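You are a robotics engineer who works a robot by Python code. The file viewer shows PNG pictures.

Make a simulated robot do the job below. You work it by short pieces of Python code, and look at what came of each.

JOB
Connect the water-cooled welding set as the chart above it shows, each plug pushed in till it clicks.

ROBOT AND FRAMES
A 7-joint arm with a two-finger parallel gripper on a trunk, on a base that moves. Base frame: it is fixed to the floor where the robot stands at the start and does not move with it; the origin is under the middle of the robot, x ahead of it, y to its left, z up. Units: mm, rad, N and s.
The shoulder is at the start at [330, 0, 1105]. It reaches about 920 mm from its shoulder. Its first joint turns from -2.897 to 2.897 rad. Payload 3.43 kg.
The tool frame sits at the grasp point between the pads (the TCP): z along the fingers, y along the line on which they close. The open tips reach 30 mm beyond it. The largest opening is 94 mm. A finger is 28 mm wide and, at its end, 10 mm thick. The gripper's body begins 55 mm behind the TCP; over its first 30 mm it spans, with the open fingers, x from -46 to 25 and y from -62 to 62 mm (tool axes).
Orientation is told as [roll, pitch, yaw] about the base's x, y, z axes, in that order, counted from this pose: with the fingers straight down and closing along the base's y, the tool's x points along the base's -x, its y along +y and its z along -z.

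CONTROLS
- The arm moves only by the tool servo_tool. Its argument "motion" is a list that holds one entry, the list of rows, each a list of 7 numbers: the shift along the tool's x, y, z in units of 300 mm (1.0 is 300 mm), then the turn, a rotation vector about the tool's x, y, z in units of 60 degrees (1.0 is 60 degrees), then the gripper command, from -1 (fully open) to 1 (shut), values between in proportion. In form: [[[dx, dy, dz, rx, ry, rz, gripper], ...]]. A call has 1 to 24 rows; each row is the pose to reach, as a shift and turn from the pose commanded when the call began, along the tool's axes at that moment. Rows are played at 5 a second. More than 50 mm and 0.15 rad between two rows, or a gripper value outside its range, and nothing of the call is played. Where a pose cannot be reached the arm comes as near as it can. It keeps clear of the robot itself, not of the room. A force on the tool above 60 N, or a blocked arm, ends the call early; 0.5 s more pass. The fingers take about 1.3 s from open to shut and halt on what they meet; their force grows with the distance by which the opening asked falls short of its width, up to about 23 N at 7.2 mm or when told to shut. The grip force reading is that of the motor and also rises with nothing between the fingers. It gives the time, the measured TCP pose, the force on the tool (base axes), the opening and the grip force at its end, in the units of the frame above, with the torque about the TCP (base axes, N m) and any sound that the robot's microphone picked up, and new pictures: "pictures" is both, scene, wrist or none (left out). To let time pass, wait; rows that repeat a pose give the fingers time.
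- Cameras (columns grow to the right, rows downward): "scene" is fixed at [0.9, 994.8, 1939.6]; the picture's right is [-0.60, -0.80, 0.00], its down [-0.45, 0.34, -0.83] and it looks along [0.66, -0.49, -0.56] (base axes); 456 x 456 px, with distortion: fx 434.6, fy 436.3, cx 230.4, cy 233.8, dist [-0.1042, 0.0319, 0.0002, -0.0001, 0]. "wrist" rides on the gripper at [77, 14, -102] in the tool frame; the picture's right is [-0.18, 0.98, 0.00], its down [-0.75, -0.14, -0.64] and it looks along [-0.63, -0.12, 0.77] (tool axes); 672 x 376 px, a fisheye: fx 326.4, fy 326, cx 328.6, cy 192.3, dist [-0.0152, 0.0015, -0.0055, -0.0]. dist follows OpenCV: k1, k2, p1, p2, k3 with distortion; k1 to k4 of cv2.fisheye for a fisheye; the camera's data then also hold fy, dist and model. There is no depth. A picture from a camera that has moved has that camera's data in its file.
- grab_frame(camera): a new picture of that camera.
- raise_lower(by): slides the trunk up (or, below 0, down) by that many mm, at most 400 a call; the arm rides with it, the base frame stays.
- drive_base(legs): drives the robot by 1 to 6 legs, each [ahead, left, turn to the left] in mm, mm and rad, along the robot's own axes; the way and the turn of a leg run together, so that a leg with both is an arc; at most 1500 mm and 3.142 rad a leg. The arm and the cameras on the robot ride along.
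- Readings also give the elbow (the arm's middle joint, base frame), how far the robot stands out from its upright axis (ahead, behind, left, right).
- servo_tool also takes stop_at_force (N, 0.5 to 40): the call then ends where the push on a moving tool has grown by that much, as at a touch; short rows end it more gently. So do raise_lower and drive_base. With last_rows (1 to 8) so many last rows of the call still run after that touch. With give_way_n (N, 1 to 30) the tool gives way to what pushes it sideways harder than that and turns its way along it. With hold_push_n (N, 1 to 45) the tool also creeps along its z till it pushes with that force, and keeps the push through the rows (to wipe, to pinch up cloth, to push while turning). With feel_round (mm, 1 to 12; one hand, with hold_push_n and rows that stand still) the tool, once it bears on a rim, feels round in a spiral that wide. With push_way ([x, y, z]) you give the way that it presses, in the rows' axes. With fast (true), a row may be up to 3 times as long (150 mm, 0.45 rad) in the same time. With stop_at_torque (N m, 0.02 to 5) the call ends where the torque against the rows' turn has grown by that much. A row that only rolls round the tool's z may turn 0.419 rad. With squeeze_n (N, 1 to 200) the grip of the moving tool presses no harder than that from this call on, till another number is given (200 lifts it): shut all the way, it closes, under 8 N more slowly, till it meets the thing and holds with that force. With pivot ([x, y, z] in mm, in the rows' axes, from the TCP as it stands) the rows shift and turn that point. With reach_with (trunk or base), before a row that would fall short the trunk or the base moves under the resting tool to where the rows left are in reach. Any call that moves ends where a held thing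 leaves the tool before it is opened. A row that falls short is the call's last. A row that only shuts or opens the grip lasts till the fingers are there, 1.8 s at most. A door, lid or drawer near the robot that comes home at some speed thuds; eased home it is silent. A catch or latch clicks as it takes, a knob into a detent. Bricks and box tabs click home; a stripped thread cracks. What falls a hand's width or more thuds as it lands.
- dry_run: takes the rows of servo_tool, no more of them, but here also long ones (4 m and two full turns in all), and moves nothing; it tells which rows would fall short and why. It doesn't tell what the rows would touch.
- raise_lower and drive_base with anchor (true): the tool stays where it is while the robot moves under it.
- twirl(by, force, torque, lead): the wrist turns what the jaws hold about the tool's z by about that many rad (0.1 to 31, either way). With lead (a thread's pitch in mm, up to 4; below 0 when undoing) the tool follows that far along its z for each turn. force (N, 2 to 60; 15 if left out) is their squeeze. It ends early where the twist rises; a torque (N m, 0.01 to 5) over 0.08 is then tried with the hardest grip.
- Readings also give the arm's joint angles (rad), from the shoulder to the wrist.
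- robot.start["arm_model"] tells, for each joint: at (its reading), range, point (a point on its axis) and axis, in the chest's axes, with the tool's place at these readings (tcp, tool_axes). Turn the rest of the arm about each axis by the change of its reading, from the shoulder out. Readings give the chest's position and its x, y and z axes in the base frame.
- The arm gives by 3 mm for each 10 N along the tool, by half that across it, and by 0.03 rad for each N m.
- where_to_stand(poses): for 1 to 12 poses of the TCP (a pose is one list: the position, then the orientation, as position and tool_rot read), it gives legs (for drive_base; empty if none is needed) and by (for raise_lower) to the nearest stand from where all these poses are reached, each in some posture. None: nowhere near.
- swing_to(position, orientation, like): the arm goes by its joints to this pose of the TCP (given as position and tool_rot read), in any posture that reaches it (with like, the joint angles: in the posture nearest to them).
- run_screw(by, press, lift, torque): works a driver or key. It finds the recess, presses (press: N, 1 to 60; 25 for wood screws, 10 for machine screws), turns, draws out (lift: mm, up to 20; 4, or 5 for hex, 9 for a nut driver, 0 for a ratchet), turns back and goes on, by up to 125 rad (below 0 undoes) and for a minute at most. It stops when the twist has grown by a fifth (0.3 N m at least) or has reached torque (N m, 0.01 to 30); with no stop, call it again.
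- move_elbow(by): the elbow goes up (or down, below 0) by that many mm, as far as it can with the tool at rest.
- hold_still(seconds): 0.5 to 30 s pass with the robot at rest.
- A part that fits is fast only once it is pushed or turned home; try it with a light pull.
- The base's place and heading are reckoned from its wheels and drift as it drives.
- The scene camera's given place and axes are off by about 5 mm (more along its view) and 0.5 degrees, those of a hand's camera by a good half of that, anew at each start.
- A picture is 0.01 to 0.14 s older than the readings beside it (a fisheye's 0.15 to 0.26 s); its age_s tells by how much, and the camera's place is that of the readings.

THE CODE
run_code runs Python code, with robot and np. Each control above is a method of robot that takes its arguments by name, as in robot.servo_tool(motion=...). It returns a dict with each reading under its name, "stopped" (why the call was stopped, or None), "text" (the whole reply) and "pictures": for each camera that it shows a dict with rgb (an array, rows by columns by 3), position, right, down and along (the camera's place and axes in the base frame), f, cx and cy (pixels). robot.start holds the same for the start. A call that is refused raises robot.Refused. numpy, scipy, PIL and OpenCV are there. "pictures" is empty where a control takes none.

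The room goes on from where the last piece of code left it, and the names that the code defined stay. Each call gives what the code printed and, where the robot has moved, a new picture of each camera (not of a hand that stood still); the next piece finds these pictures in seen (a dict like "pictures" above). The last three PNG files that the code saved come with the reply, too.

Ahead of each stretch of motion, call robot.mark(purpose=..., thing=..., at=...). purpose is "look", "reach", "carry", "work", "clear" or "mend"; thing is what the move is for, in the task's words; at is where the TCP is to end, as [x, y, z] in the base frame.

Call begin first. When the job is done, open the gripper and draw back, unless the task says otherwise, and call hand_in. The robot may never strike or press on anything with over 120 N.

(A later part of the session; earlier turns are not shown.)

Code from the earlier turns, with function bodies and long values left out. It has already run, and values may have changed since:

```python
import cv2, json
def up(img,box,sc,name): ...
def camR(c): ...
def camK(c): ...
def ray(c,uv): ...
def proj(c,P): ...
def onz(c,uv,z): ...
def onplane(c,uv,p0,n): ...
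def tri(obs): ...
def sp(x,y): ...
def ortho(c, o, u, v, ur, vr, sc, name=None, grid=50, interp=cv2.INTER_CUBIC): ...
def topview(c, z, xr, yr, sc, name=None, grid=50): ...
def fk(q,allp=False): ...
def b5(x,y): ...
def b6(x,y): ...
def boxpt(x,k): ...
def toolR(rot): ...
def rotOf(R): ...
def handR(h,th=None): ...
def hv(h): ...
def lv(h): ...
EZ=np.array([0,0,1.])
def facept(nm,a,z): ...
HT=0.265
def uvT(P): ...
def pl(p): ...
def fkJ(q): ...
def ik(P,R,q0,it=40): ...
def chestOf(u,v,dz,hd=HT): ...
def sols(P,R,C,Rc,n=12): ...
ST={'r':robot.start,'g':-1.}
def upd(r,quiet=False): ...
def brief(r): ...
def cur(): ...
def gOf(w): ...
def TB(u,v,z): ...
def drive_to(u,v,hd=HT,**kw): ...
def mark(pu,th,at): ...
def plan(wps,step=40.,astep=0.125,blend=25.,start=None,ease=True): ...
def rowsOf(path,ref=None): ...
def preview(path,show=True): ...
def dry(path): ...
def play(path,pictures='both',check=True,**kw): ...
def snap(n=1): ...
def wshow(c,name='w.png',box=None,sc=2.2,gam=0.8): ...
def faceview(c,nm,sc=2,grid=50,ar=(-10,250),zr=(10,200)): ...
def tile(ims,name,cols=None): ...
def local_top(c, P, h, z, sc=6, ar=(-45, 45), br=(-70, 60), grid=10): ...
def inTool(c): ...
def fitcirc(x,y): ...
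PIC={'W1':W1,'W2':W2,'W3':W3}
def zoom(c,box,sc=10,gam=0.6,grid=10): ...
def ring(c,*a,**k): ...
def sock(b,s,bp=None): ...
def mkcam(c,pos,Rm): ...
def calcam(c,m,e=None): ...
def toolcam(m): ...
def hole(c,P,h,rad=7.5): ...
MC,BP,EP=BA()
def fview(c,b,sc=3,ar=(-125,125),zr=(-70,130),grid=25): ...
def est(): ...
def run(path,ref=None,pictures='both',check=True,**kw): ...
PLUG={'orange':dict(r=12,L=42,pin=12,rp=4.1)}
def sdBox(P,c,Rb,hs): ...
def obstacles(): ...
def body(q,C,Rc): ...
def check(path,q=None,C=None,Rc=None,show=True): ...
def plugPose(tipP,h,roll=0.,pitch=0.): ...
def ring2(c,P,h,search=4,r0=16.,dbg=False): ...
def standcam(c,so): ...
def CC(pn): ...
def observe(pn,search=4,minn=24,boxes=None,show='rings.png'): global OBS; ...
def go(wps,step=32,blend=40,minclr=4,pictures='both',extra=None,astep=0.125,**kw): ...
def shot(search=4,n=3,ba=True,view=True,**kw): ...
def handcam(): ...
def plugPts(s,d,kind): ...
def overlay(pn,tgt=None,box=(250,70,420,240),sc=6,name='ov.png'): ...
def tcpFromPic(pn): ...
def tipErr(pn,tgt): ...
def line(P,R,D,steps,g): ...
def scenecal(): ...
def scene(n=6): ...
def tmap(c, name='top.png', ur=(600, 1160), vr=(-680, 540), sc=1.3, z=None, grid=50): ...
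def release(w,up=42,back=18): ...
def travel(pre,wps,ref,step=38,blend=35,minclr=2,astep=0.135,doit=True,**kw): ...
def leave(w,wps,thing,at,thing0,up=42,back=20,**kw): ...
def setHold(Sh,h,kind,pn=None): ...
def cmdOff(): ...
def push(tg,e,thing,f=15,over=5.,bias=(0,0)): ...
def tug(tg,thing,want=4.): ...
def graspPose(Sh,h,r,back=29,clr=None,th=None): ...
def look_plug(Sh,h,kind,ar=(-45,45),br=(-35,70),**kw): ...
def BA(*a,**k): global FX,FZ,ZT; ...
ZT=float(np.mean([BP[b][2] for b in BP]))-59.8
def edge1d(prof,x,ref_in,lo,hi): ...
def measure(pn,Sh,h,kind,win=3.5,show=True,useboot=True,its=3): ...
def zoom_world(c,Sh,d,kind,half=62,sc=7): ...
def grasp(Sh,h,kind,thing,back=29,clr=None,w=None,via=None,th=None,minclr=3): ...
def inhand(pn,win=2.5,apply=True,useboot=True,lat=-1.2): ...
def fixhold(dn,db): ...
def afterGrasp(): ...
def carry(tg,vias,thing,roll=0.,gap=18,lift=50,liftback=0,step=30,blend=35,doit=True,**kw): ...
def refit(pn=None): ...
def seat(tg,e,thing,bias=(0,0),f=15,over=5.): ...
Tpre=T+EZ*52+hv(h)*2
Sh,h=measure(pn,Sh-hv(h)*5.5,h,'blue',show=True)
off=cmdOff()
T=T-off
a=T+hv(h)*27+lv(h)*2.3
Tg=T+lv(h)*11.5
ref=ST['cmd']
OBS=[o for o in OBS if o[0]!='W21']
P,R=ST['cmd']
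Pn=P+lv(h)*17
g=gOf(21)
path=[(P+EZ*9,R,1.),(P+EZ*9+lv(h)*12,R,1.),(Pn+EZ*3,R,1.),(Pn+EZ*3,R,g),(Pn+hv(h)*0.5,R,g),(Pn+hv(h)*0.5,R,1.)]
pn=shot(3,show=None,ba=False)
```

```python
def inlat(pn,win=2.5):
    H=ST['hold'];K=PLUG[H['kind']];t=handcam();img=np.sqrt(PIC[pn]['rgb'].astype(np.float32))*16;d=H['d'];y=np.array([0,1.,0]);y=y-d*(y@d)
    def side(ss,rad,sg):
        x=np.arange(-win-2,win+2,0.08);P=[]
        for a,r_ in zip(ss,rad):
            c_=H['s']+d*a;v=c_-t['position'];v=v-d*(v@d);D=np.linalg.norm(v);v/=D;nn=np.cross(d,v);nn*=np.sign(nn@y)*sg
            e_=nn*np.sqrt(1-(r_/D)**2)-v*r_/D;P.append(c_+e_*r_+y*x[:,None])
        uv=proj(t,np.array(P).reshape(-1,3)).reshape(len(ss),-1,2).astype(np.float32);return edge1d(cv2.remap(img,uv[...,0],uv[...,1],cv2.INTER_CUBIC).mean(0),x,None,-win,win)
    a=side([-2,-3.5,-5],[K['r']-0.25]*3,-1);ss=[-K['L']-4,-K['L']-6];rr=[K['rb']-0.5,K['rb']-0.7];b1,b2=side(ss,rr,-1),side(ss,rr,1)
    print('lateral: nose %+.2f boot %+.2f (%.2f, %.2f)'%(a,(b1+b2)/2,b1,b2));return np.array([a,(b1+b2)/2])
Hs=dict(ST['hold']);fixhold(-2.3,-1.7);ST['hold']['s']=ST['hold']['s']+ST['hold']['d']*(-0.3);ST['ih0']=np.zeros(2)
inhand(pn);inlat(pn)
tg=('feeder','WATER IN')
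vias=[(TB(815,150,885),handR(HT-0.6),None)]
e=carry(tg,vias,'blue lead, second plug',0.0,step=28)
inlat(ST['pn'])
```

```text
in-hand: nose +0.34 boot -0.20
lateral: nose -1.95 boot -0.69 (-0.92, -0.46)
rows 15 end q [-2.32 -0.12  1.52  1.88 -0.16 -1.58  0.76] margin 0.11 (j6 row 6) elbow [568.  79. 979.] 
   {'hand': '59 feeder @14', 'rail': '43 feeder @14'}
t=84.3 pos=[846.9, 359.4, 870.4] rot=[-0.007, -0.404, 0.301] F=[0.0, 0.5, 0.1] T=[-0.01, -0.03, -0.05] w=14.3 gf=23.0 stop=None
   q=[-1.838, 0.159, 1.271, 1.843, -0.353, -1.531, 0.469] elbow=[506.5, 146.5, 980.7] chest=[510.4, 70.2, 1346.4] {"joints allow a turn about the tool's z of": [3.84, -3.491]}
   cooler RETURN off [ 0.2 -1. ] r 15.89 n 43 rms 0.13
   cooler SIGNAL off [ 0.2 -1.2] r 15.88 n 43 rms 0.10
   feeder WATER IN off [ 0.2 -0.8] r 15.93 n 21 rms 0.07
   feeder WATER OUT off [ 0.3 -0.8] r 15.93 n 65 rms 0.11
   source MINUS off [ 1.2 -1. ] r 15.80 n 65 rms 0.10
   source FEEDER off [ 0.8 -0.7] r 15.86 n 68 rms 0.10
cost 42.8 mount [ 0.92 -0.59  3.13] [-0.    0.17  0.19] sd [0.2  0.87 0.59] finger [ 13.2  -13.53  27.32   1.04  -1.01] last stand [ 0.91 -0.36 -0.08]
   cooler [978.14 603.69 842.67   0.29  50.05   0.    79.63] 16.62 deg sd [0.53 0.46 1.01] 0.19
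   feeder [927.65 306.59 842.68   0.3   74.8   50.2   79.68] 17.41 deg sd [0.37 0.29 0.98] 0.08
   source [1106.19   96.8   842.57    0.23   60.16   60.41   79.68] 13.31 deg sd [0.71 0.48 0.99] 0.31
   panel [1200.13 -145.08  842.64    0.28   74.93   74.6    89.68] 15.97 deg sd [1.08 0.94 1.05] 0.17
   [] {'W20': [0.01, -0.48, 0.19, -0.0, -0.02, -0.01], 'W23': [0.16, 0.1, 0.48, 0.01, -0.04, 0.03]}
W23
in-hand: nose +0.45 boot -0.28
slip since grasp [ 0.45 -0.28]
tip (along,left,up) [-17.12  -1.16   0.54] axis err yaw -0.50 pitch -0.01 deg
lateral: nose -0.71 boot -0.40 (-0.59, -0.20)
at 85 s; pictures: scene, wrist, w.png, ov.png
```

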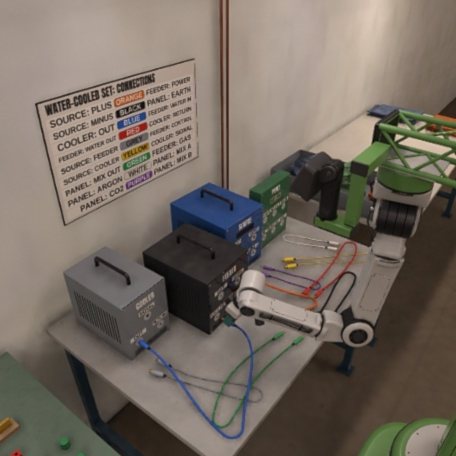

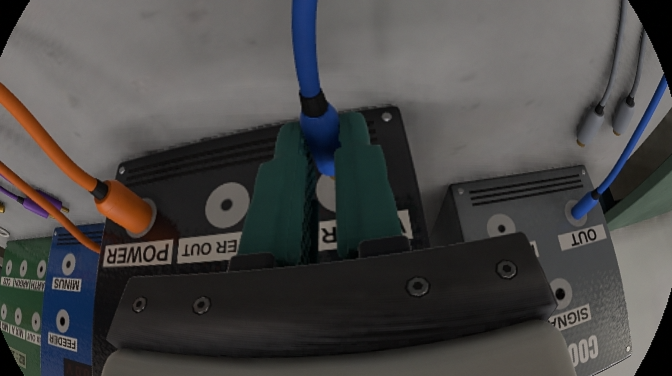

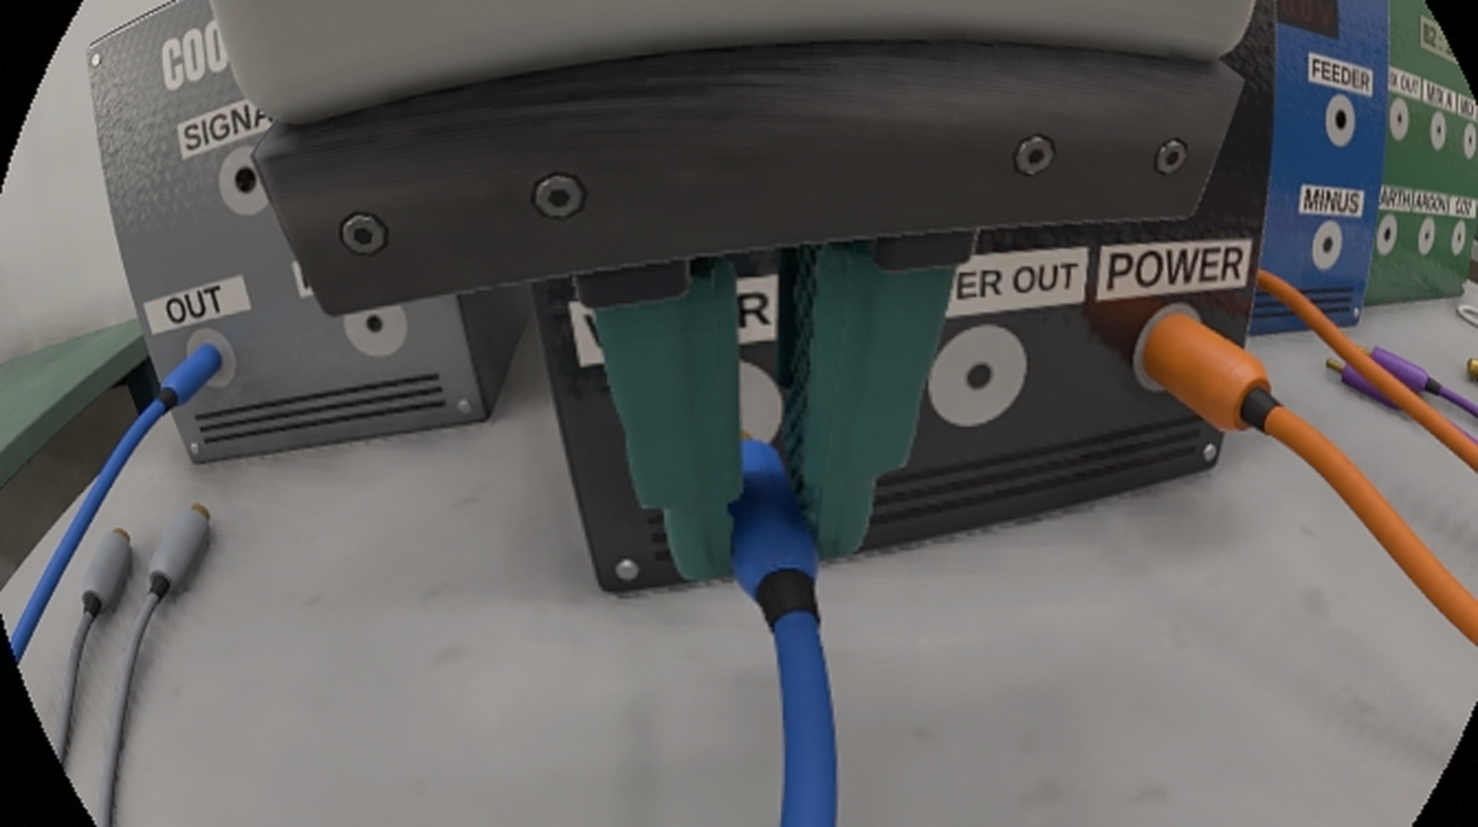

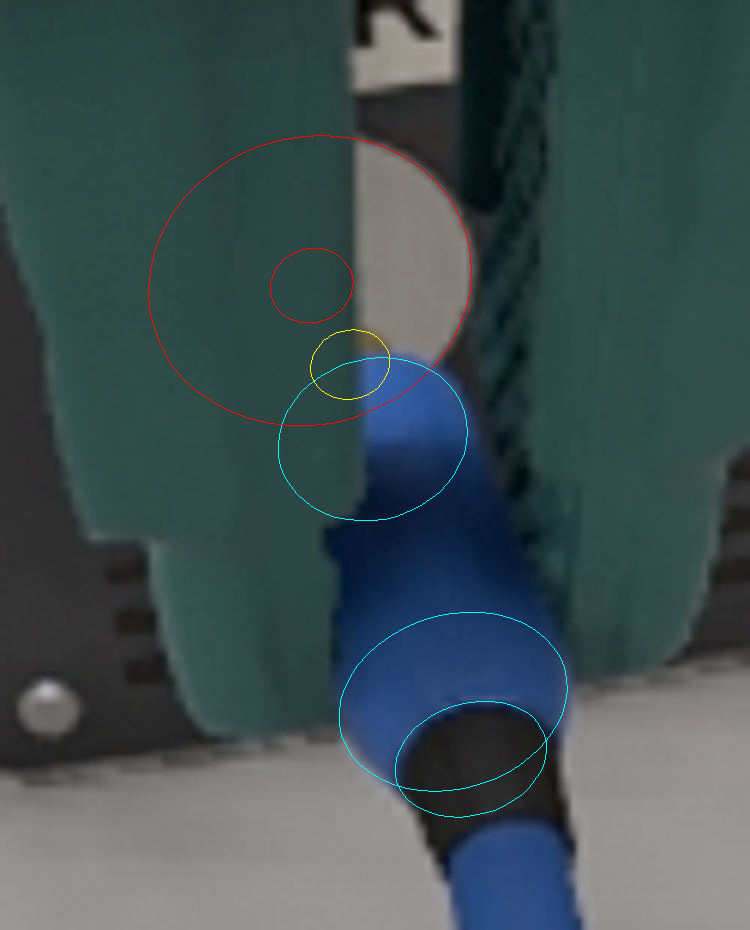

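```python
e=refit()
seat(tg,e,'blue plug',bias=(-0.4,-0.2))
SC=scene();tmap(SC)
```

```text
in-hand: nose +0.45 boot -0.28
tip (along,left,up) [-17.12  -1.16   1.2 ] axis err yaw -0.49 pitch 0.97 deg
t=87.4 pos=[876.5, 369.7, 867.6] rot=[-0.005, -0.397, 0.3] F=[-9.5, -5.3, -0.9] T=[-0.14, 0.23, -0.16] w=14.3 gf=22.3 stop=None
   q=[-1.581, 0.298, 1.159, 1.733, -0.417, -1.473, 0.325] elbow=[507.5, 198.5, 996.1] chest=[510.1, 70.1, 1346.5] {"joints allow a turn about the tool's z of": [3.84, -3.491]}
depth 13.9 of 12.2; force along -10.7 left -2.2 up -0.9; heard None
NO SNAP
   cooler RETURN off [-0.9  0. ] r 15.89 n 50 rms 0.14
   cooler SIGNAL off [-1.   0.2] r 15.98 n 67 rms 0.11
   feeder WATER OUT off [-1.1  0.3] r 15.80 n 72 rms 0.08
   source MINUS off [-1.9  0.3] r 15.62 n 67 rms 0.12
   source FEEDER off [-1.9  0.2] r 15.76 n 59 rms 0.09
cost 44.2 mount [ 0.91 -0.71  3.21] [0.   0.17 0.19] sd [0.2  0.87 0.58] finger [ 13.27 -13.45  27.43   1.03  -1.01] last stand [ 0.91 -0.24 -0.08]
   cooler [978.13 603.77 842.51   0.29  50.05   0.    79.78] 16.62 deg sd [0.51 0.45 1.  ] 0.19
   feeder [927.66 306.68 842.52   0.3   74.8   50.2   79.68] 17.42 deg sd [0.37 0.28 0.97] 0.08
   source [1106.25   96.88  842.4     0.23   60.18   60.41   79.7 ] 13.31 deg sd [0.71 0.47 0.98] 0.30
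   panel [1200.22 -145.05  842.46    0.28   74.93   74.61   89.69] 15.96 deg sd [1.08 0.93 1.04] 0.17
   [] {'W23': [0.13, 0.17, 0.48, 0.02, -0.05, 0.04], 'W24': [-0.03, -0.74, 0.01, 0.0, 0.02, -0.04]}
W24
in-hand: nose +0.23 boot +0.06
tip (along,left,up) [12.79 -0.15 -1.2 ] axis err yaw -0.45 pitch 0.55 deg
at 87 s; pictures: scene, wrist, w.png, ov.png, top.png
```

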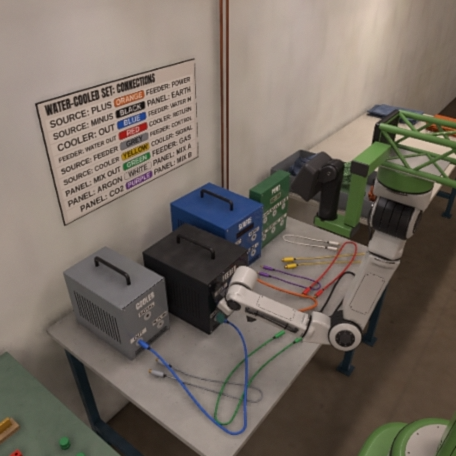

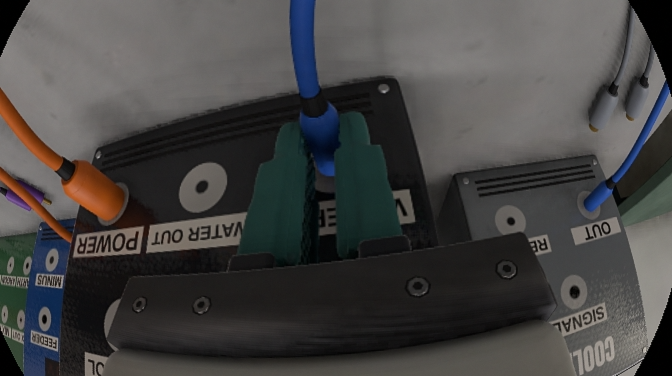

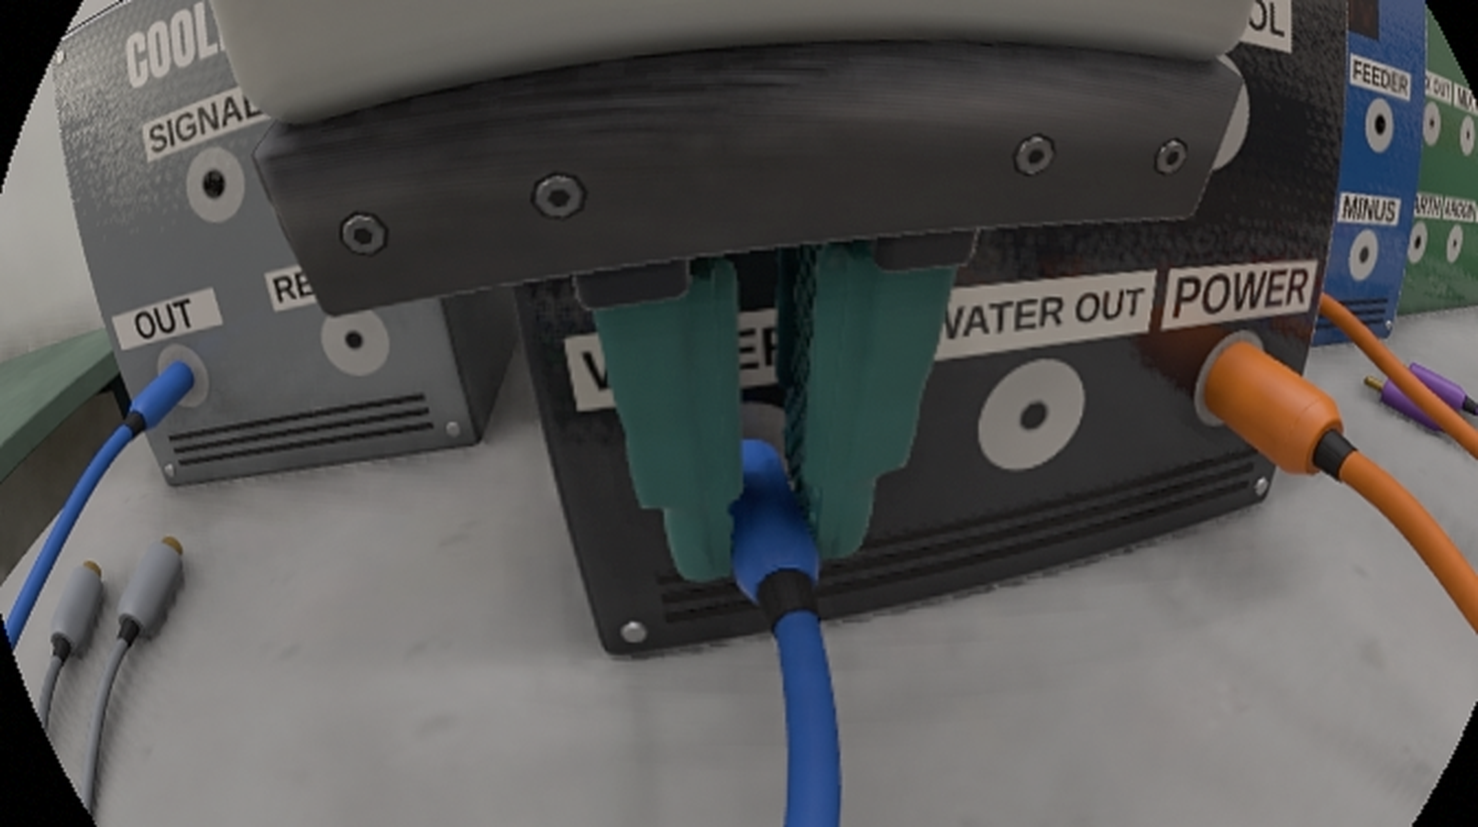

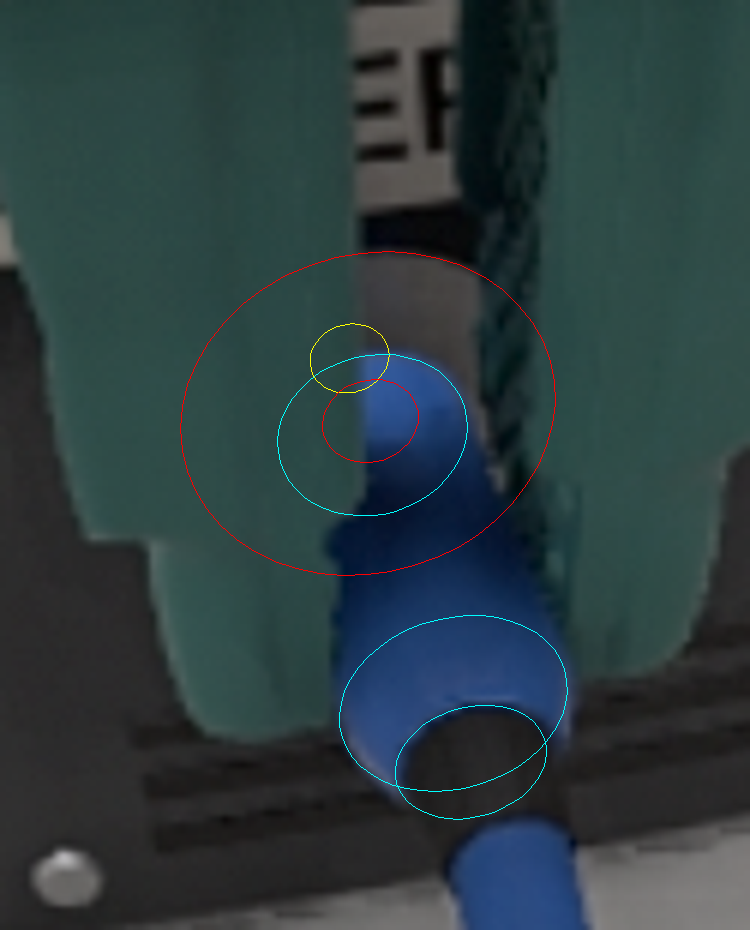

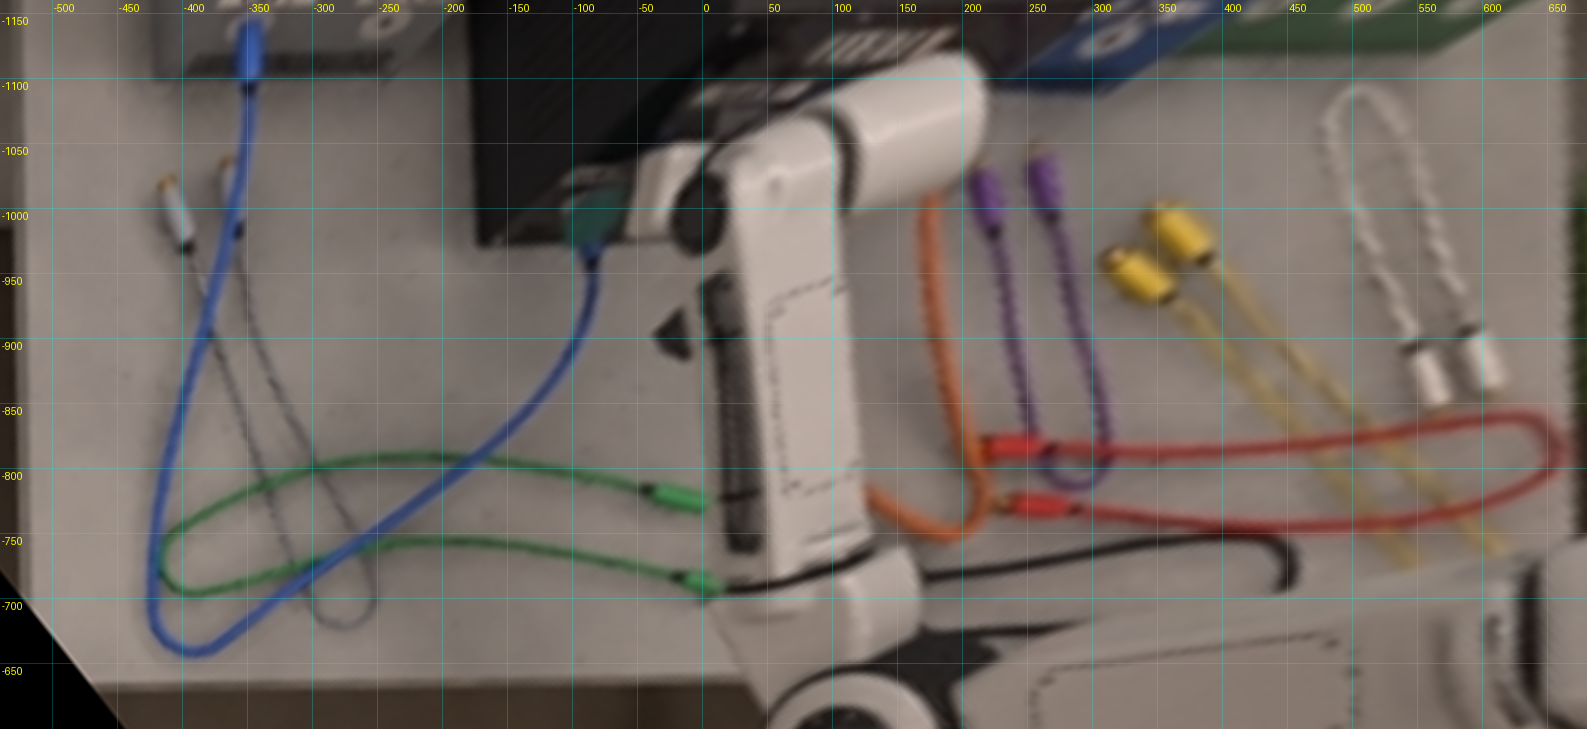

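```python
def more(tg,thing,dist=3.,f=9):
    n=hv(BP[tg[0]][3]);ref=ST.get('cmd') or est();P,R=ref;P0=np.array(ST['r']['position'])
    mark('work','%s into %s: %s'%(thing,tg[0].upper(),tg[1]),P+n*dist)
    r=run(line(P,R,n,[dist/3]*3,1.),ref,pictures='wrist',check=False,stop_at_force=f)
    print('force along %.1f moved %.1f'%(np.array(r['contact_force'])@n,(np.array(r['position'])-P0)@n),r.get('heard'));return r
r=more(tg,'blue plug',3.)
```

```text
t=88.2 pos=[880.1, 370.1, 868.6] rot=[-0.004, -0.391, 0.299] F=[-13.8, -6.6, -1.9] T=[-0.18, 0.28, -0.14] w=14.4 gf=23.1 stop=None
   q=[-1.562, 0.309, 1.15, 1.724, -0.417, -1.47, 0.312] elbow=[509.2, 199.4, 995.2] chest=[509.9, 70.1, 1346.5] {"joints allow a turn about the tool's z of": [3.84, -3.491], 'heard': 'snap'}
force along -15.1 moved 3.6 snap
at 88 s; pictures: scene, wrist
```

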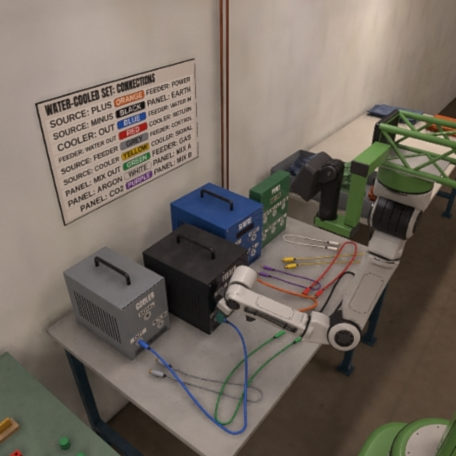

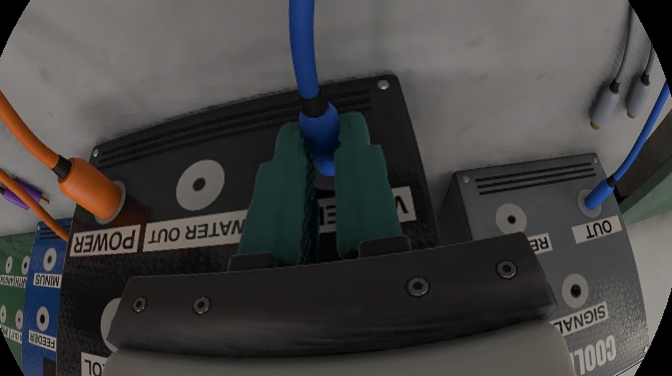

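```python
tug(tg,'blue plug')
PLUG['red']=dict(PLUG['blue'])
h=HT+np.radians(88);Sh=TB(818,-219,ZT+8.1);T,R=graspPose(Sh,h,8.1);Tpre=T+EZ*62-hv(h)*8
ref,pre,w1=release(30)
wps=[w1,(TB(850,-60,930),handR(HT+0.6),26),(Tpre,R,26)]
path=travel(pre,wps,ref,doit=False)
```

```text
t=88.9 pos=[877.7, 369.9, 867.7] rot=[-0.001, -0.411, 0.3] F=[6.5, 2.4, -5.8] T=[0.0, -0.08, -0.05] w=14.3 gf=22.9 stop=None
   q=[-1.593, 0.284, 1.162, 1.738, -0.408, -1.456, 0.333] elbow=[507.2, 193.7, 994.3] chest=[510.4, 70.6, 1345.8] {"joints allow a turn about the tool's z of": [3.84, -3.491]}
pull: force along socket 6.9 N, moved -2.3 of 6.7 None
rows 16 end q [-1.42 -1.15  1.07  2.03  1.32 -1.18 -1.15] margin 0.00 (j2 row 13) elbow [ 583. -255. 1179.] 
   {'hand': '28 feeder @0', 'rail': '12 feeder @0'}
every row is in reach
at 89 s; pictures: scene, wrist
```

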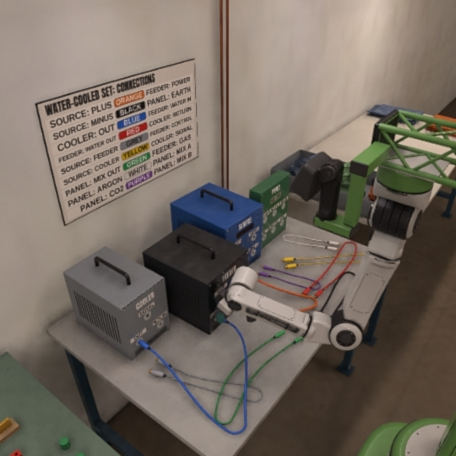

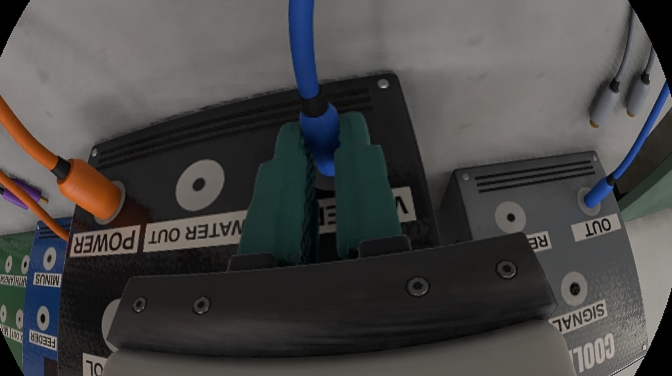

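```python
r=leave(30,wps[1:],'red lead, first plug',T,'blue plug in FEEDER: WATER IN')
pn=shot(3,show=None)
tmap(CC(pn),'top2.png',(680,900),(-330,-80),5,grid=20)
SC=scene()
```

```text
rows 16 end q [-1.42 -1.15  1.07  2.03  1.32 -1.18 -1.15] margin 0.00 (j2 row 13) elbow [ 583. -255. 1179.] 
   {'hand': '28 feeder @0', 'rail': '12 feeder @0'}
t=91.0 pos=[855.7, 350.5, 912.8] rot=[0.003, -0.405, 0.337] F=[-0.2, 0.4, 0.3] T=[0.03, 0.01, -0.01] w=30.6 gf=0.0 stop=None
   q=[-1.698, 0.215, 1.194, 1.943, -0.354, -1.628, 0.319] elbow=[506.7, 169.5, 985.1] chest=[508.8, 70.3, 1345.3] {"joints allow a turn about the tool's z of": [3.84, -3.491]}
t=94.3 pos=[855.7, -36.1, 875.5] rot=[-0.003, -0.389, 1.795] F=[-0.2, 0.3, -1.3] T=[0.0, -0.02, 0.03] w=26.0 gf=0.0 stop=None
   q=[-1.307, -0.925, 1.208, 2.019, 1.208, -1.442, -1.237] elbow=[547.9, -220.3, 1112.5] chest=[508.9, 70.2, 1344.9] {"joints allow a turn about the tool's z of": [4.538, -1.745]}
   source MINUS off [0.2 0.3] r 15.84 n 61 rms 0.06
   source COOLER off [1.3 0.1] r 15.82 n 72 rms 0.08
cost 45.2 mount [ 0.89 -0.73  3.36] [0.01 0.18 0.18] sd [0.2  0.83 0.56] finger [ 13.18 -13.57  27.61   1.04  -0.99] last stand [ 0.89 -0.27 -0.08]
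   cooler [978.13 603.84 842.43   0.29  50.04  -0.    79.77] 16.64 deg sd [0.51 0.44 0.99] 0.18
   feeder [927.79 306.75 842.43   0.3   74.81  50.2   79.69] 17.44 deg sd [0.34 0.27 0.96] 0.08
   source [1106.43   97.04  842.38    0.23   60.03   60.1    79.63] 13.14 deg sd [0.53 0.45 0.98] 0.26
   panel [1200.41 -144.84  842.38    0.28   74.96   74.63   89.68] 15.99 deg sd [0.98 0.89 1.03] 0.17
   [] {'W24': [-0.05, -0.72, 0.03, 0.0, 0.02, -0.05], 'W25': [-0.35, -0.05, -0.04, -0.0, 0.0, 0.02]}
W25
at 94 s; pictures: scene, wrist, w.png, top2.png
```

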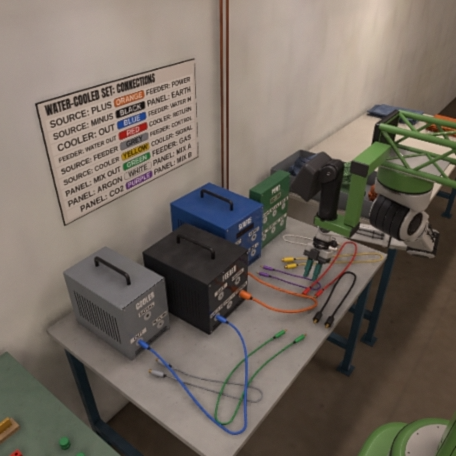

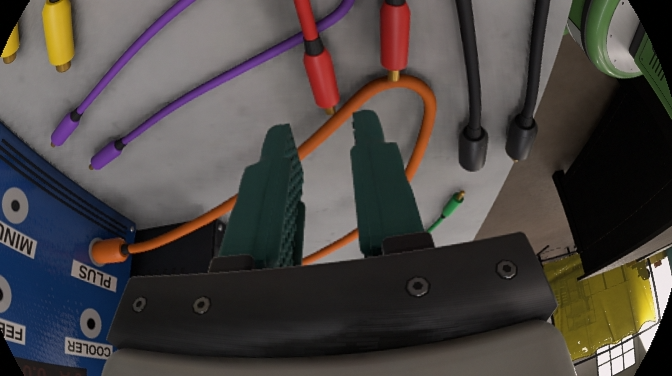

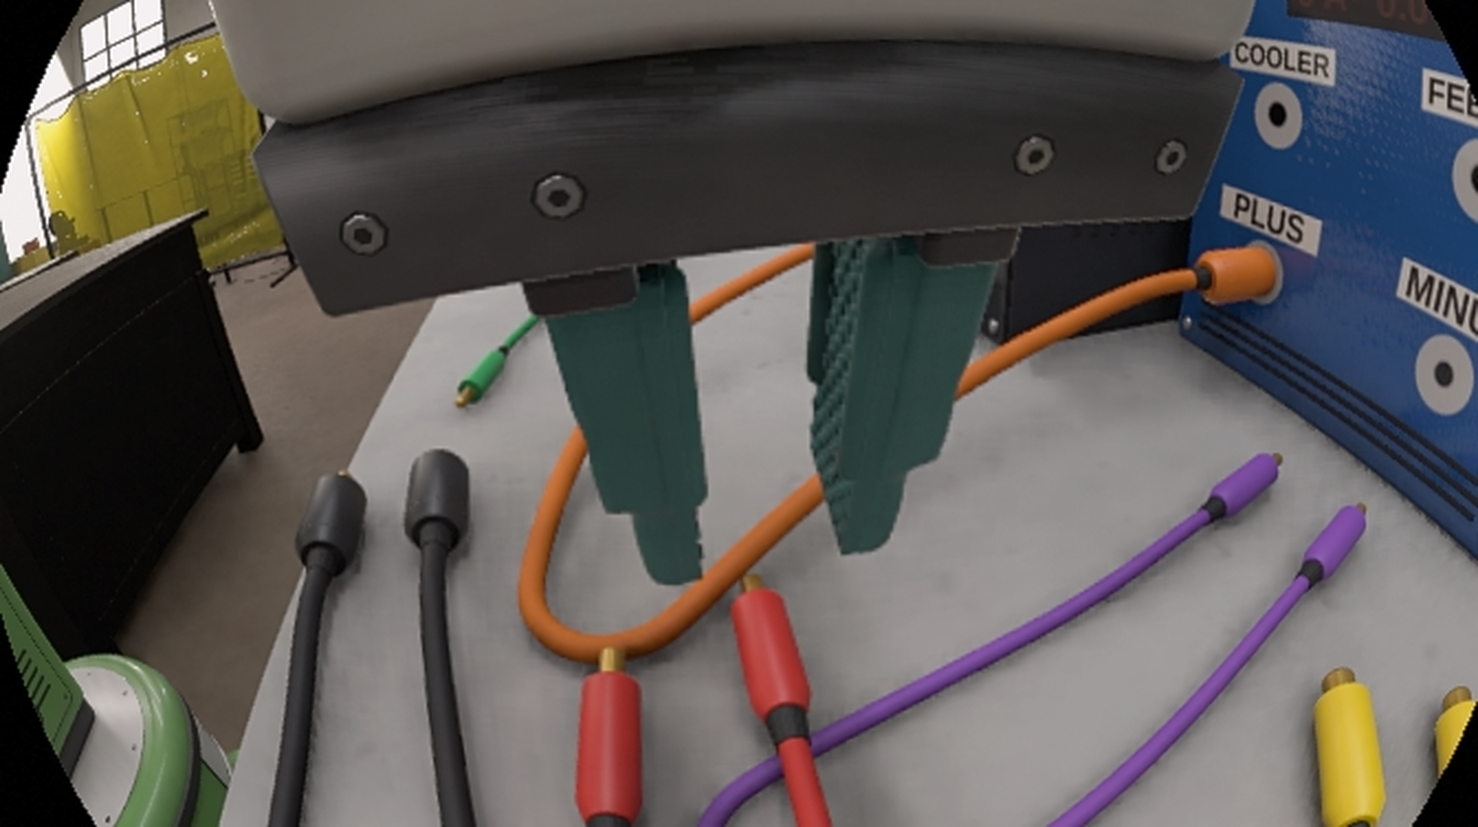

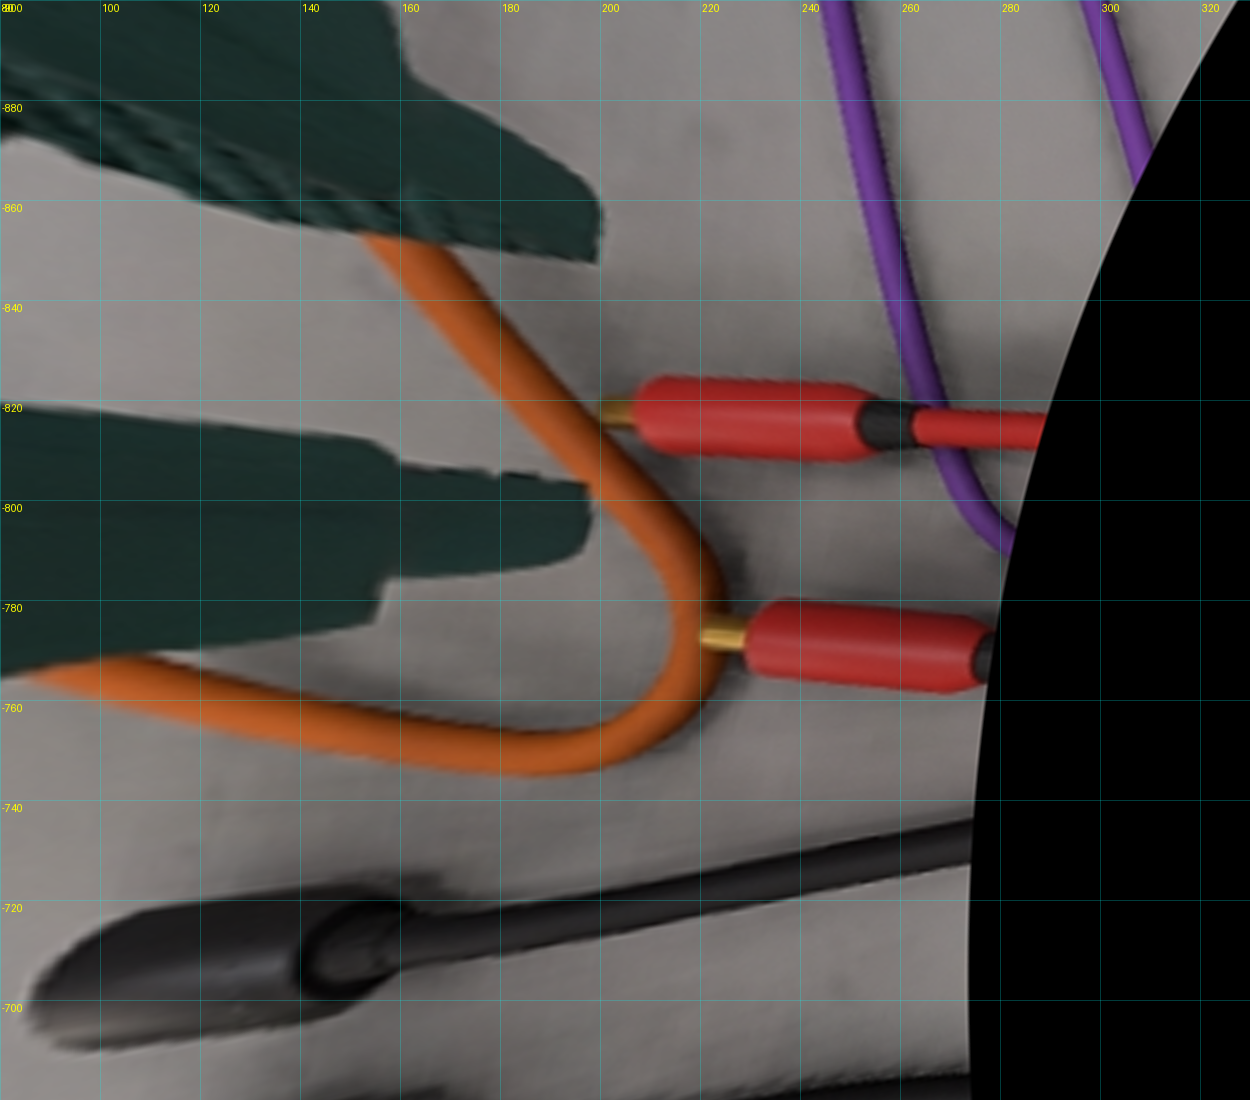

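```python
Sh=TB(817.5,-214,ZT+8.1)
Sh,h=measure(pn,Sh,h,'red')
def grasp(Sh,h,kind,thing,back=29,clr=None,w=None,via=None,th=None,minclr=3):
    off=cmdOff();T,R=graspPose(Sh,h,PLUG[kind]['r'],back,clr,th);mark('reach',thing,T);T=T-off;print('true-cmd',off)
    wps=[(T+v_,R,w) for v_ in (via or [EZ*20-hv(h)*2])]+[(T,R,w)]
    r=go(wps,step=22,blend=10,minclr=minclr,extra=lambda l:[(l[0]+(0,0,0),l[1],1.0)])
    pn=shot(3,view=False,show=None);setHold(np.r_[Sh[:2],ZT+PLUG[kind]['r']],h,kind);afterGrasp();overlay(pn,None,(275,75,385,205),7)
    return r
r=grasp(Sh,h,'red','red lead, first plug',w=24)
```

```text
width 15.60 nose 0.9 boot -0.9 pin -0.2; at u,v [ 817.05 -213.48] heading 87.4
true-cmd [-2.36 -1.34 -1.64]
rows 5 end q [-1.33 -0.85  1.13  1.9   1.12 -1.35 -1.28] margin 0.24 (j2 row 0) elbow [ 552. -196. 1087.] 
   {}
t=96.4 pos=[853.7, -20.7, 815.4] rot=[-0.007, -0.384, 1.788] F=[0.3, -0.5, -0.6] T=[-0.01, 0.0, -0.01] w=14.1 gf=23.2 stop=None
   q=[-1.318, -0.846, 1.122, 1.901, 1.11, -1.349, -1.279] elbow=[550.0, -195.0, 1086.4] chest=[508.9, 70.2, 1344.9] {"joints allow a turn about the tool's z of": [4.712, -1.745]}
W26
in-hand [-17.4    1.96  34.81] [-0.93  0.    0.37]
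in-hand: nose +0.04 boot +1.50
at 96 s; pictures: scene, wrist, pl.png, ov.png
```

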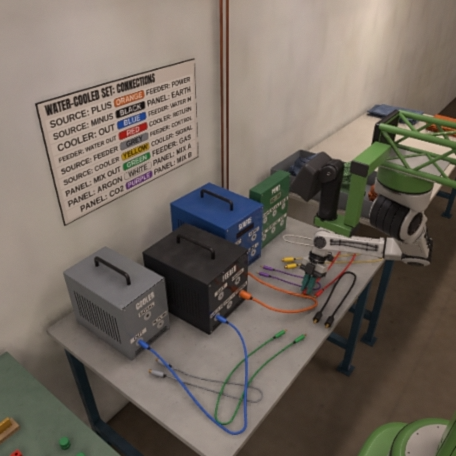

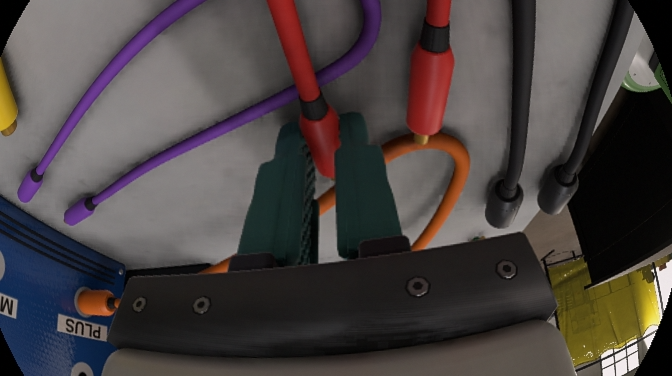

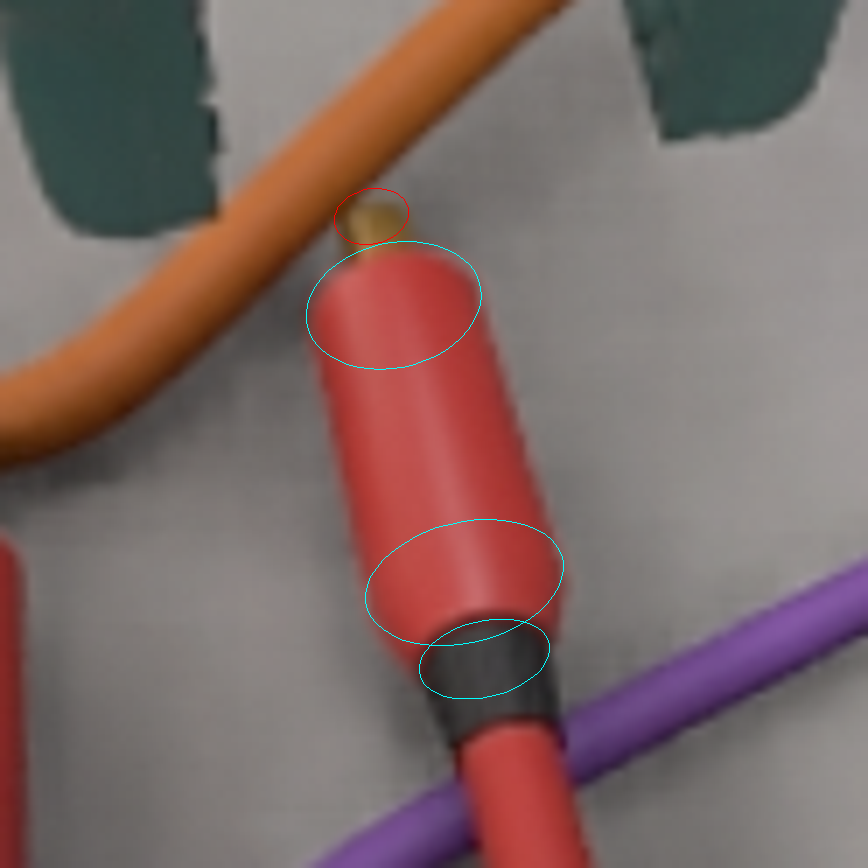

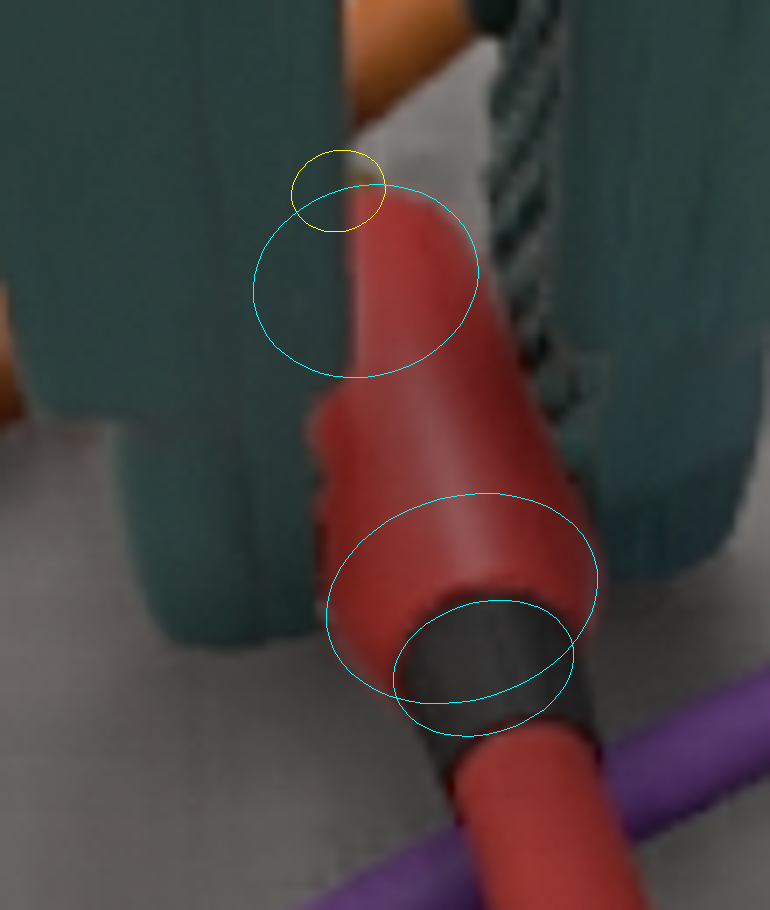

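```python
def absfit(pn=None,along=0.,**k):
    H=ST['hold'];H['s']=H['s']+H['d']*along;a=inhand(pn or ST['pn'],**k);fixhold(*a);ST['ih0']=np.zeros(2)
absfit(along=-0.9)
tg=('feeder','WATER OUT');P,R=ST['cmd']
mark('carry','red lead, first plug',plugPose(sock(*tg),BP['feeder'][3])[0])
go([(P+EZ*60-hv(h)*5,R,None),(TB(835,-170,935),handR(HT+1.3),None),(TB(840,-70,935),handR(HT+0.85),None)],step=30)
SC=scene();tmap(SC)
```

```text
in-hand: nose -0.04 boot +1.69
rows 10 end q [-1.31 -0.61  0.96  2.41  0.6  -1.59 -0.15] margin 0.15 (j4 row 9) elbow [ 543. -126. 1030.] 
   {}
t=99.0 pos=[829.7, 151.7, 937.6] rot=[0.001, -0.387, 1.116] F=[0.2, -1.1, -0.3] T=[0.02, -0.03, 0.06] w=14.2 gf=23.3 stop=None
   q=[-1.302, -0.606, 0.965, 2.421, 0.604, -1.604, -0.161] elbow=[541.5, -122.9, 1028.6] chest=[508.8, 70.2, 1345.0] {"joints allow a turn about the tool's z of": [3.665, -3.316]}
at 100 s; pictures: scene, wrist, top.png
```

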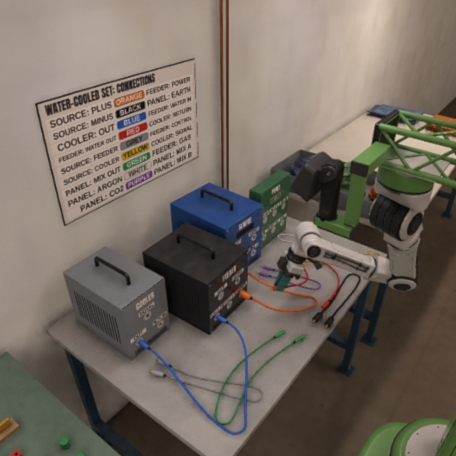

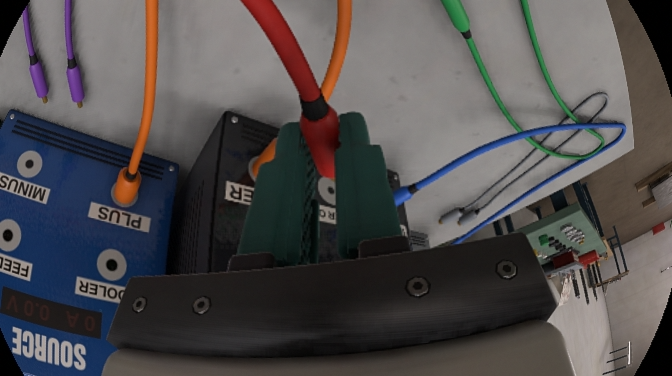

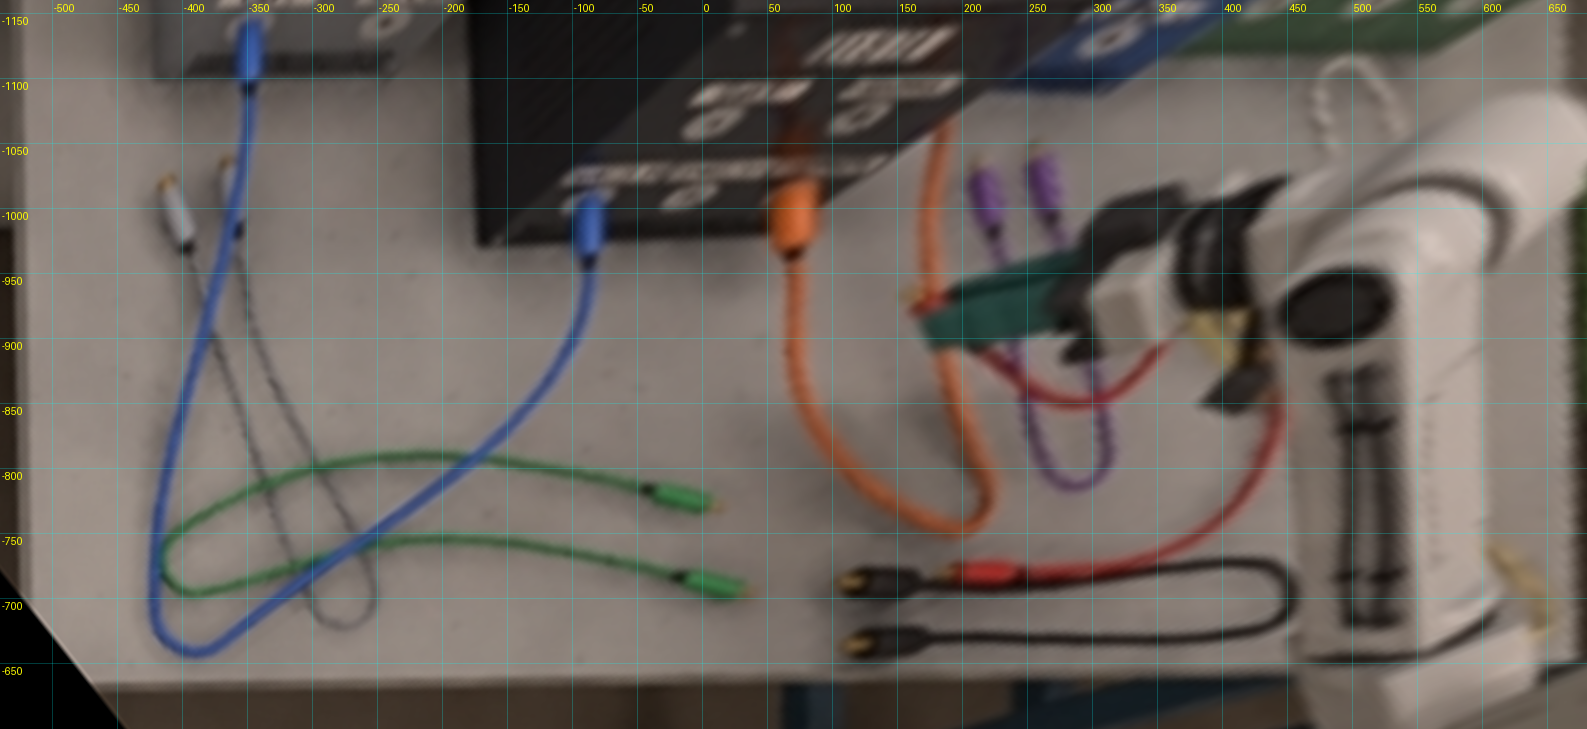

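```python
e=carry(tg,[(TB(862,10,905),handR(HT+0.3),None)],'red lead, first plug',0.0,lift=0,step=28,blend=25)
inlat(ST['pn']);SC=scene();tmap(SC)
```

```text
rows 9 end q [-1.32 -0.1   0.74  1.96 -0.15 -1.52  0.54] margin 0.16 (j4 row 0) elbow [534.  61. 973.] 
   {'hand': '59 feeder @8', 'rail': '42 feeder @8'}
t=102.1 pos=[872.0, 288.0, 868.6] rot=[0.004, -0.427, 0.3] F=[0.1, 0.1, 0.1] T=[0.0, 0.03, 0.08] w=14.2 gf=23.4 stop=None
   q=[-1.288, -0.101, 0.719, 1.965, -0.152, -1.52, 0.538] elbow=[532.7, 59.1, 974.1] chest=[508.8, 70.4, 1344.8] {"joints allow a turn about the tool's z of": [2.443, -4.712]}
   cooler RETURN off [-1.9 -2. ] r 16.18 n 67 rms 0.15
   cooler SIGNAL off [-2.4 -1.6] r 16.08 n 65 rms 0.16
   source MINUS off [ 0.2 -1.2] r 15.82 n 64 rms 0.09
   source FEEDER off [-0.  -0.9] r 15.83 n 69 rms 0.09
cost 50.2 mount [ 0.88 -0.84  3.48] [0.   0.19 0.19] sd [0.2  0.83 0.56] finger [ 13.2  -13.52  27.71   1.03  -1.  ] last stand [ 0.76 -0.2  -0.07]
   cooler [978.04 603.91 842.21   0.29  50.06   0.    79.8 ] 16.63 deg sd [0.5  0.44 0.99] 0.18
   feeder [927.73 306.8  842.23   0.3   74.81  50.2   79.69] 17.44 deg sd [0.34 0.26 0.95] 0.08
   source [1106.43   97.09  842.17    0.23   60.03   60.09   79.64] 13.12 deg sd [0.53 0.44 0.97] 0.26
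   panel [1200.39 -144.78  842.16    0.28   74.95   74.62   89.69] 15.99 deg sd [0.98 0.89 1.02] 0.17
   [] {'W25': [-0.36, -0.06, -0.06, -0.0, 0.0, 0.02], 'W27': [1.19, -0.21, 0.99, 0.06, -0.03, -0.06]}
W27
in-hand: nose -0.01 boot -0.40
slip since grasp [-0.01 -0.4 ]
tip (along,left,up) [-16.85  -1.92   0.53] axis err yaw -0.16 pitch 0.19 deg
lateral: nose -0.30 boot -0.02 (-0.04, -0.01)
at 106 s; pictures: scene, wrist, w.png, ov.png, top.png
```

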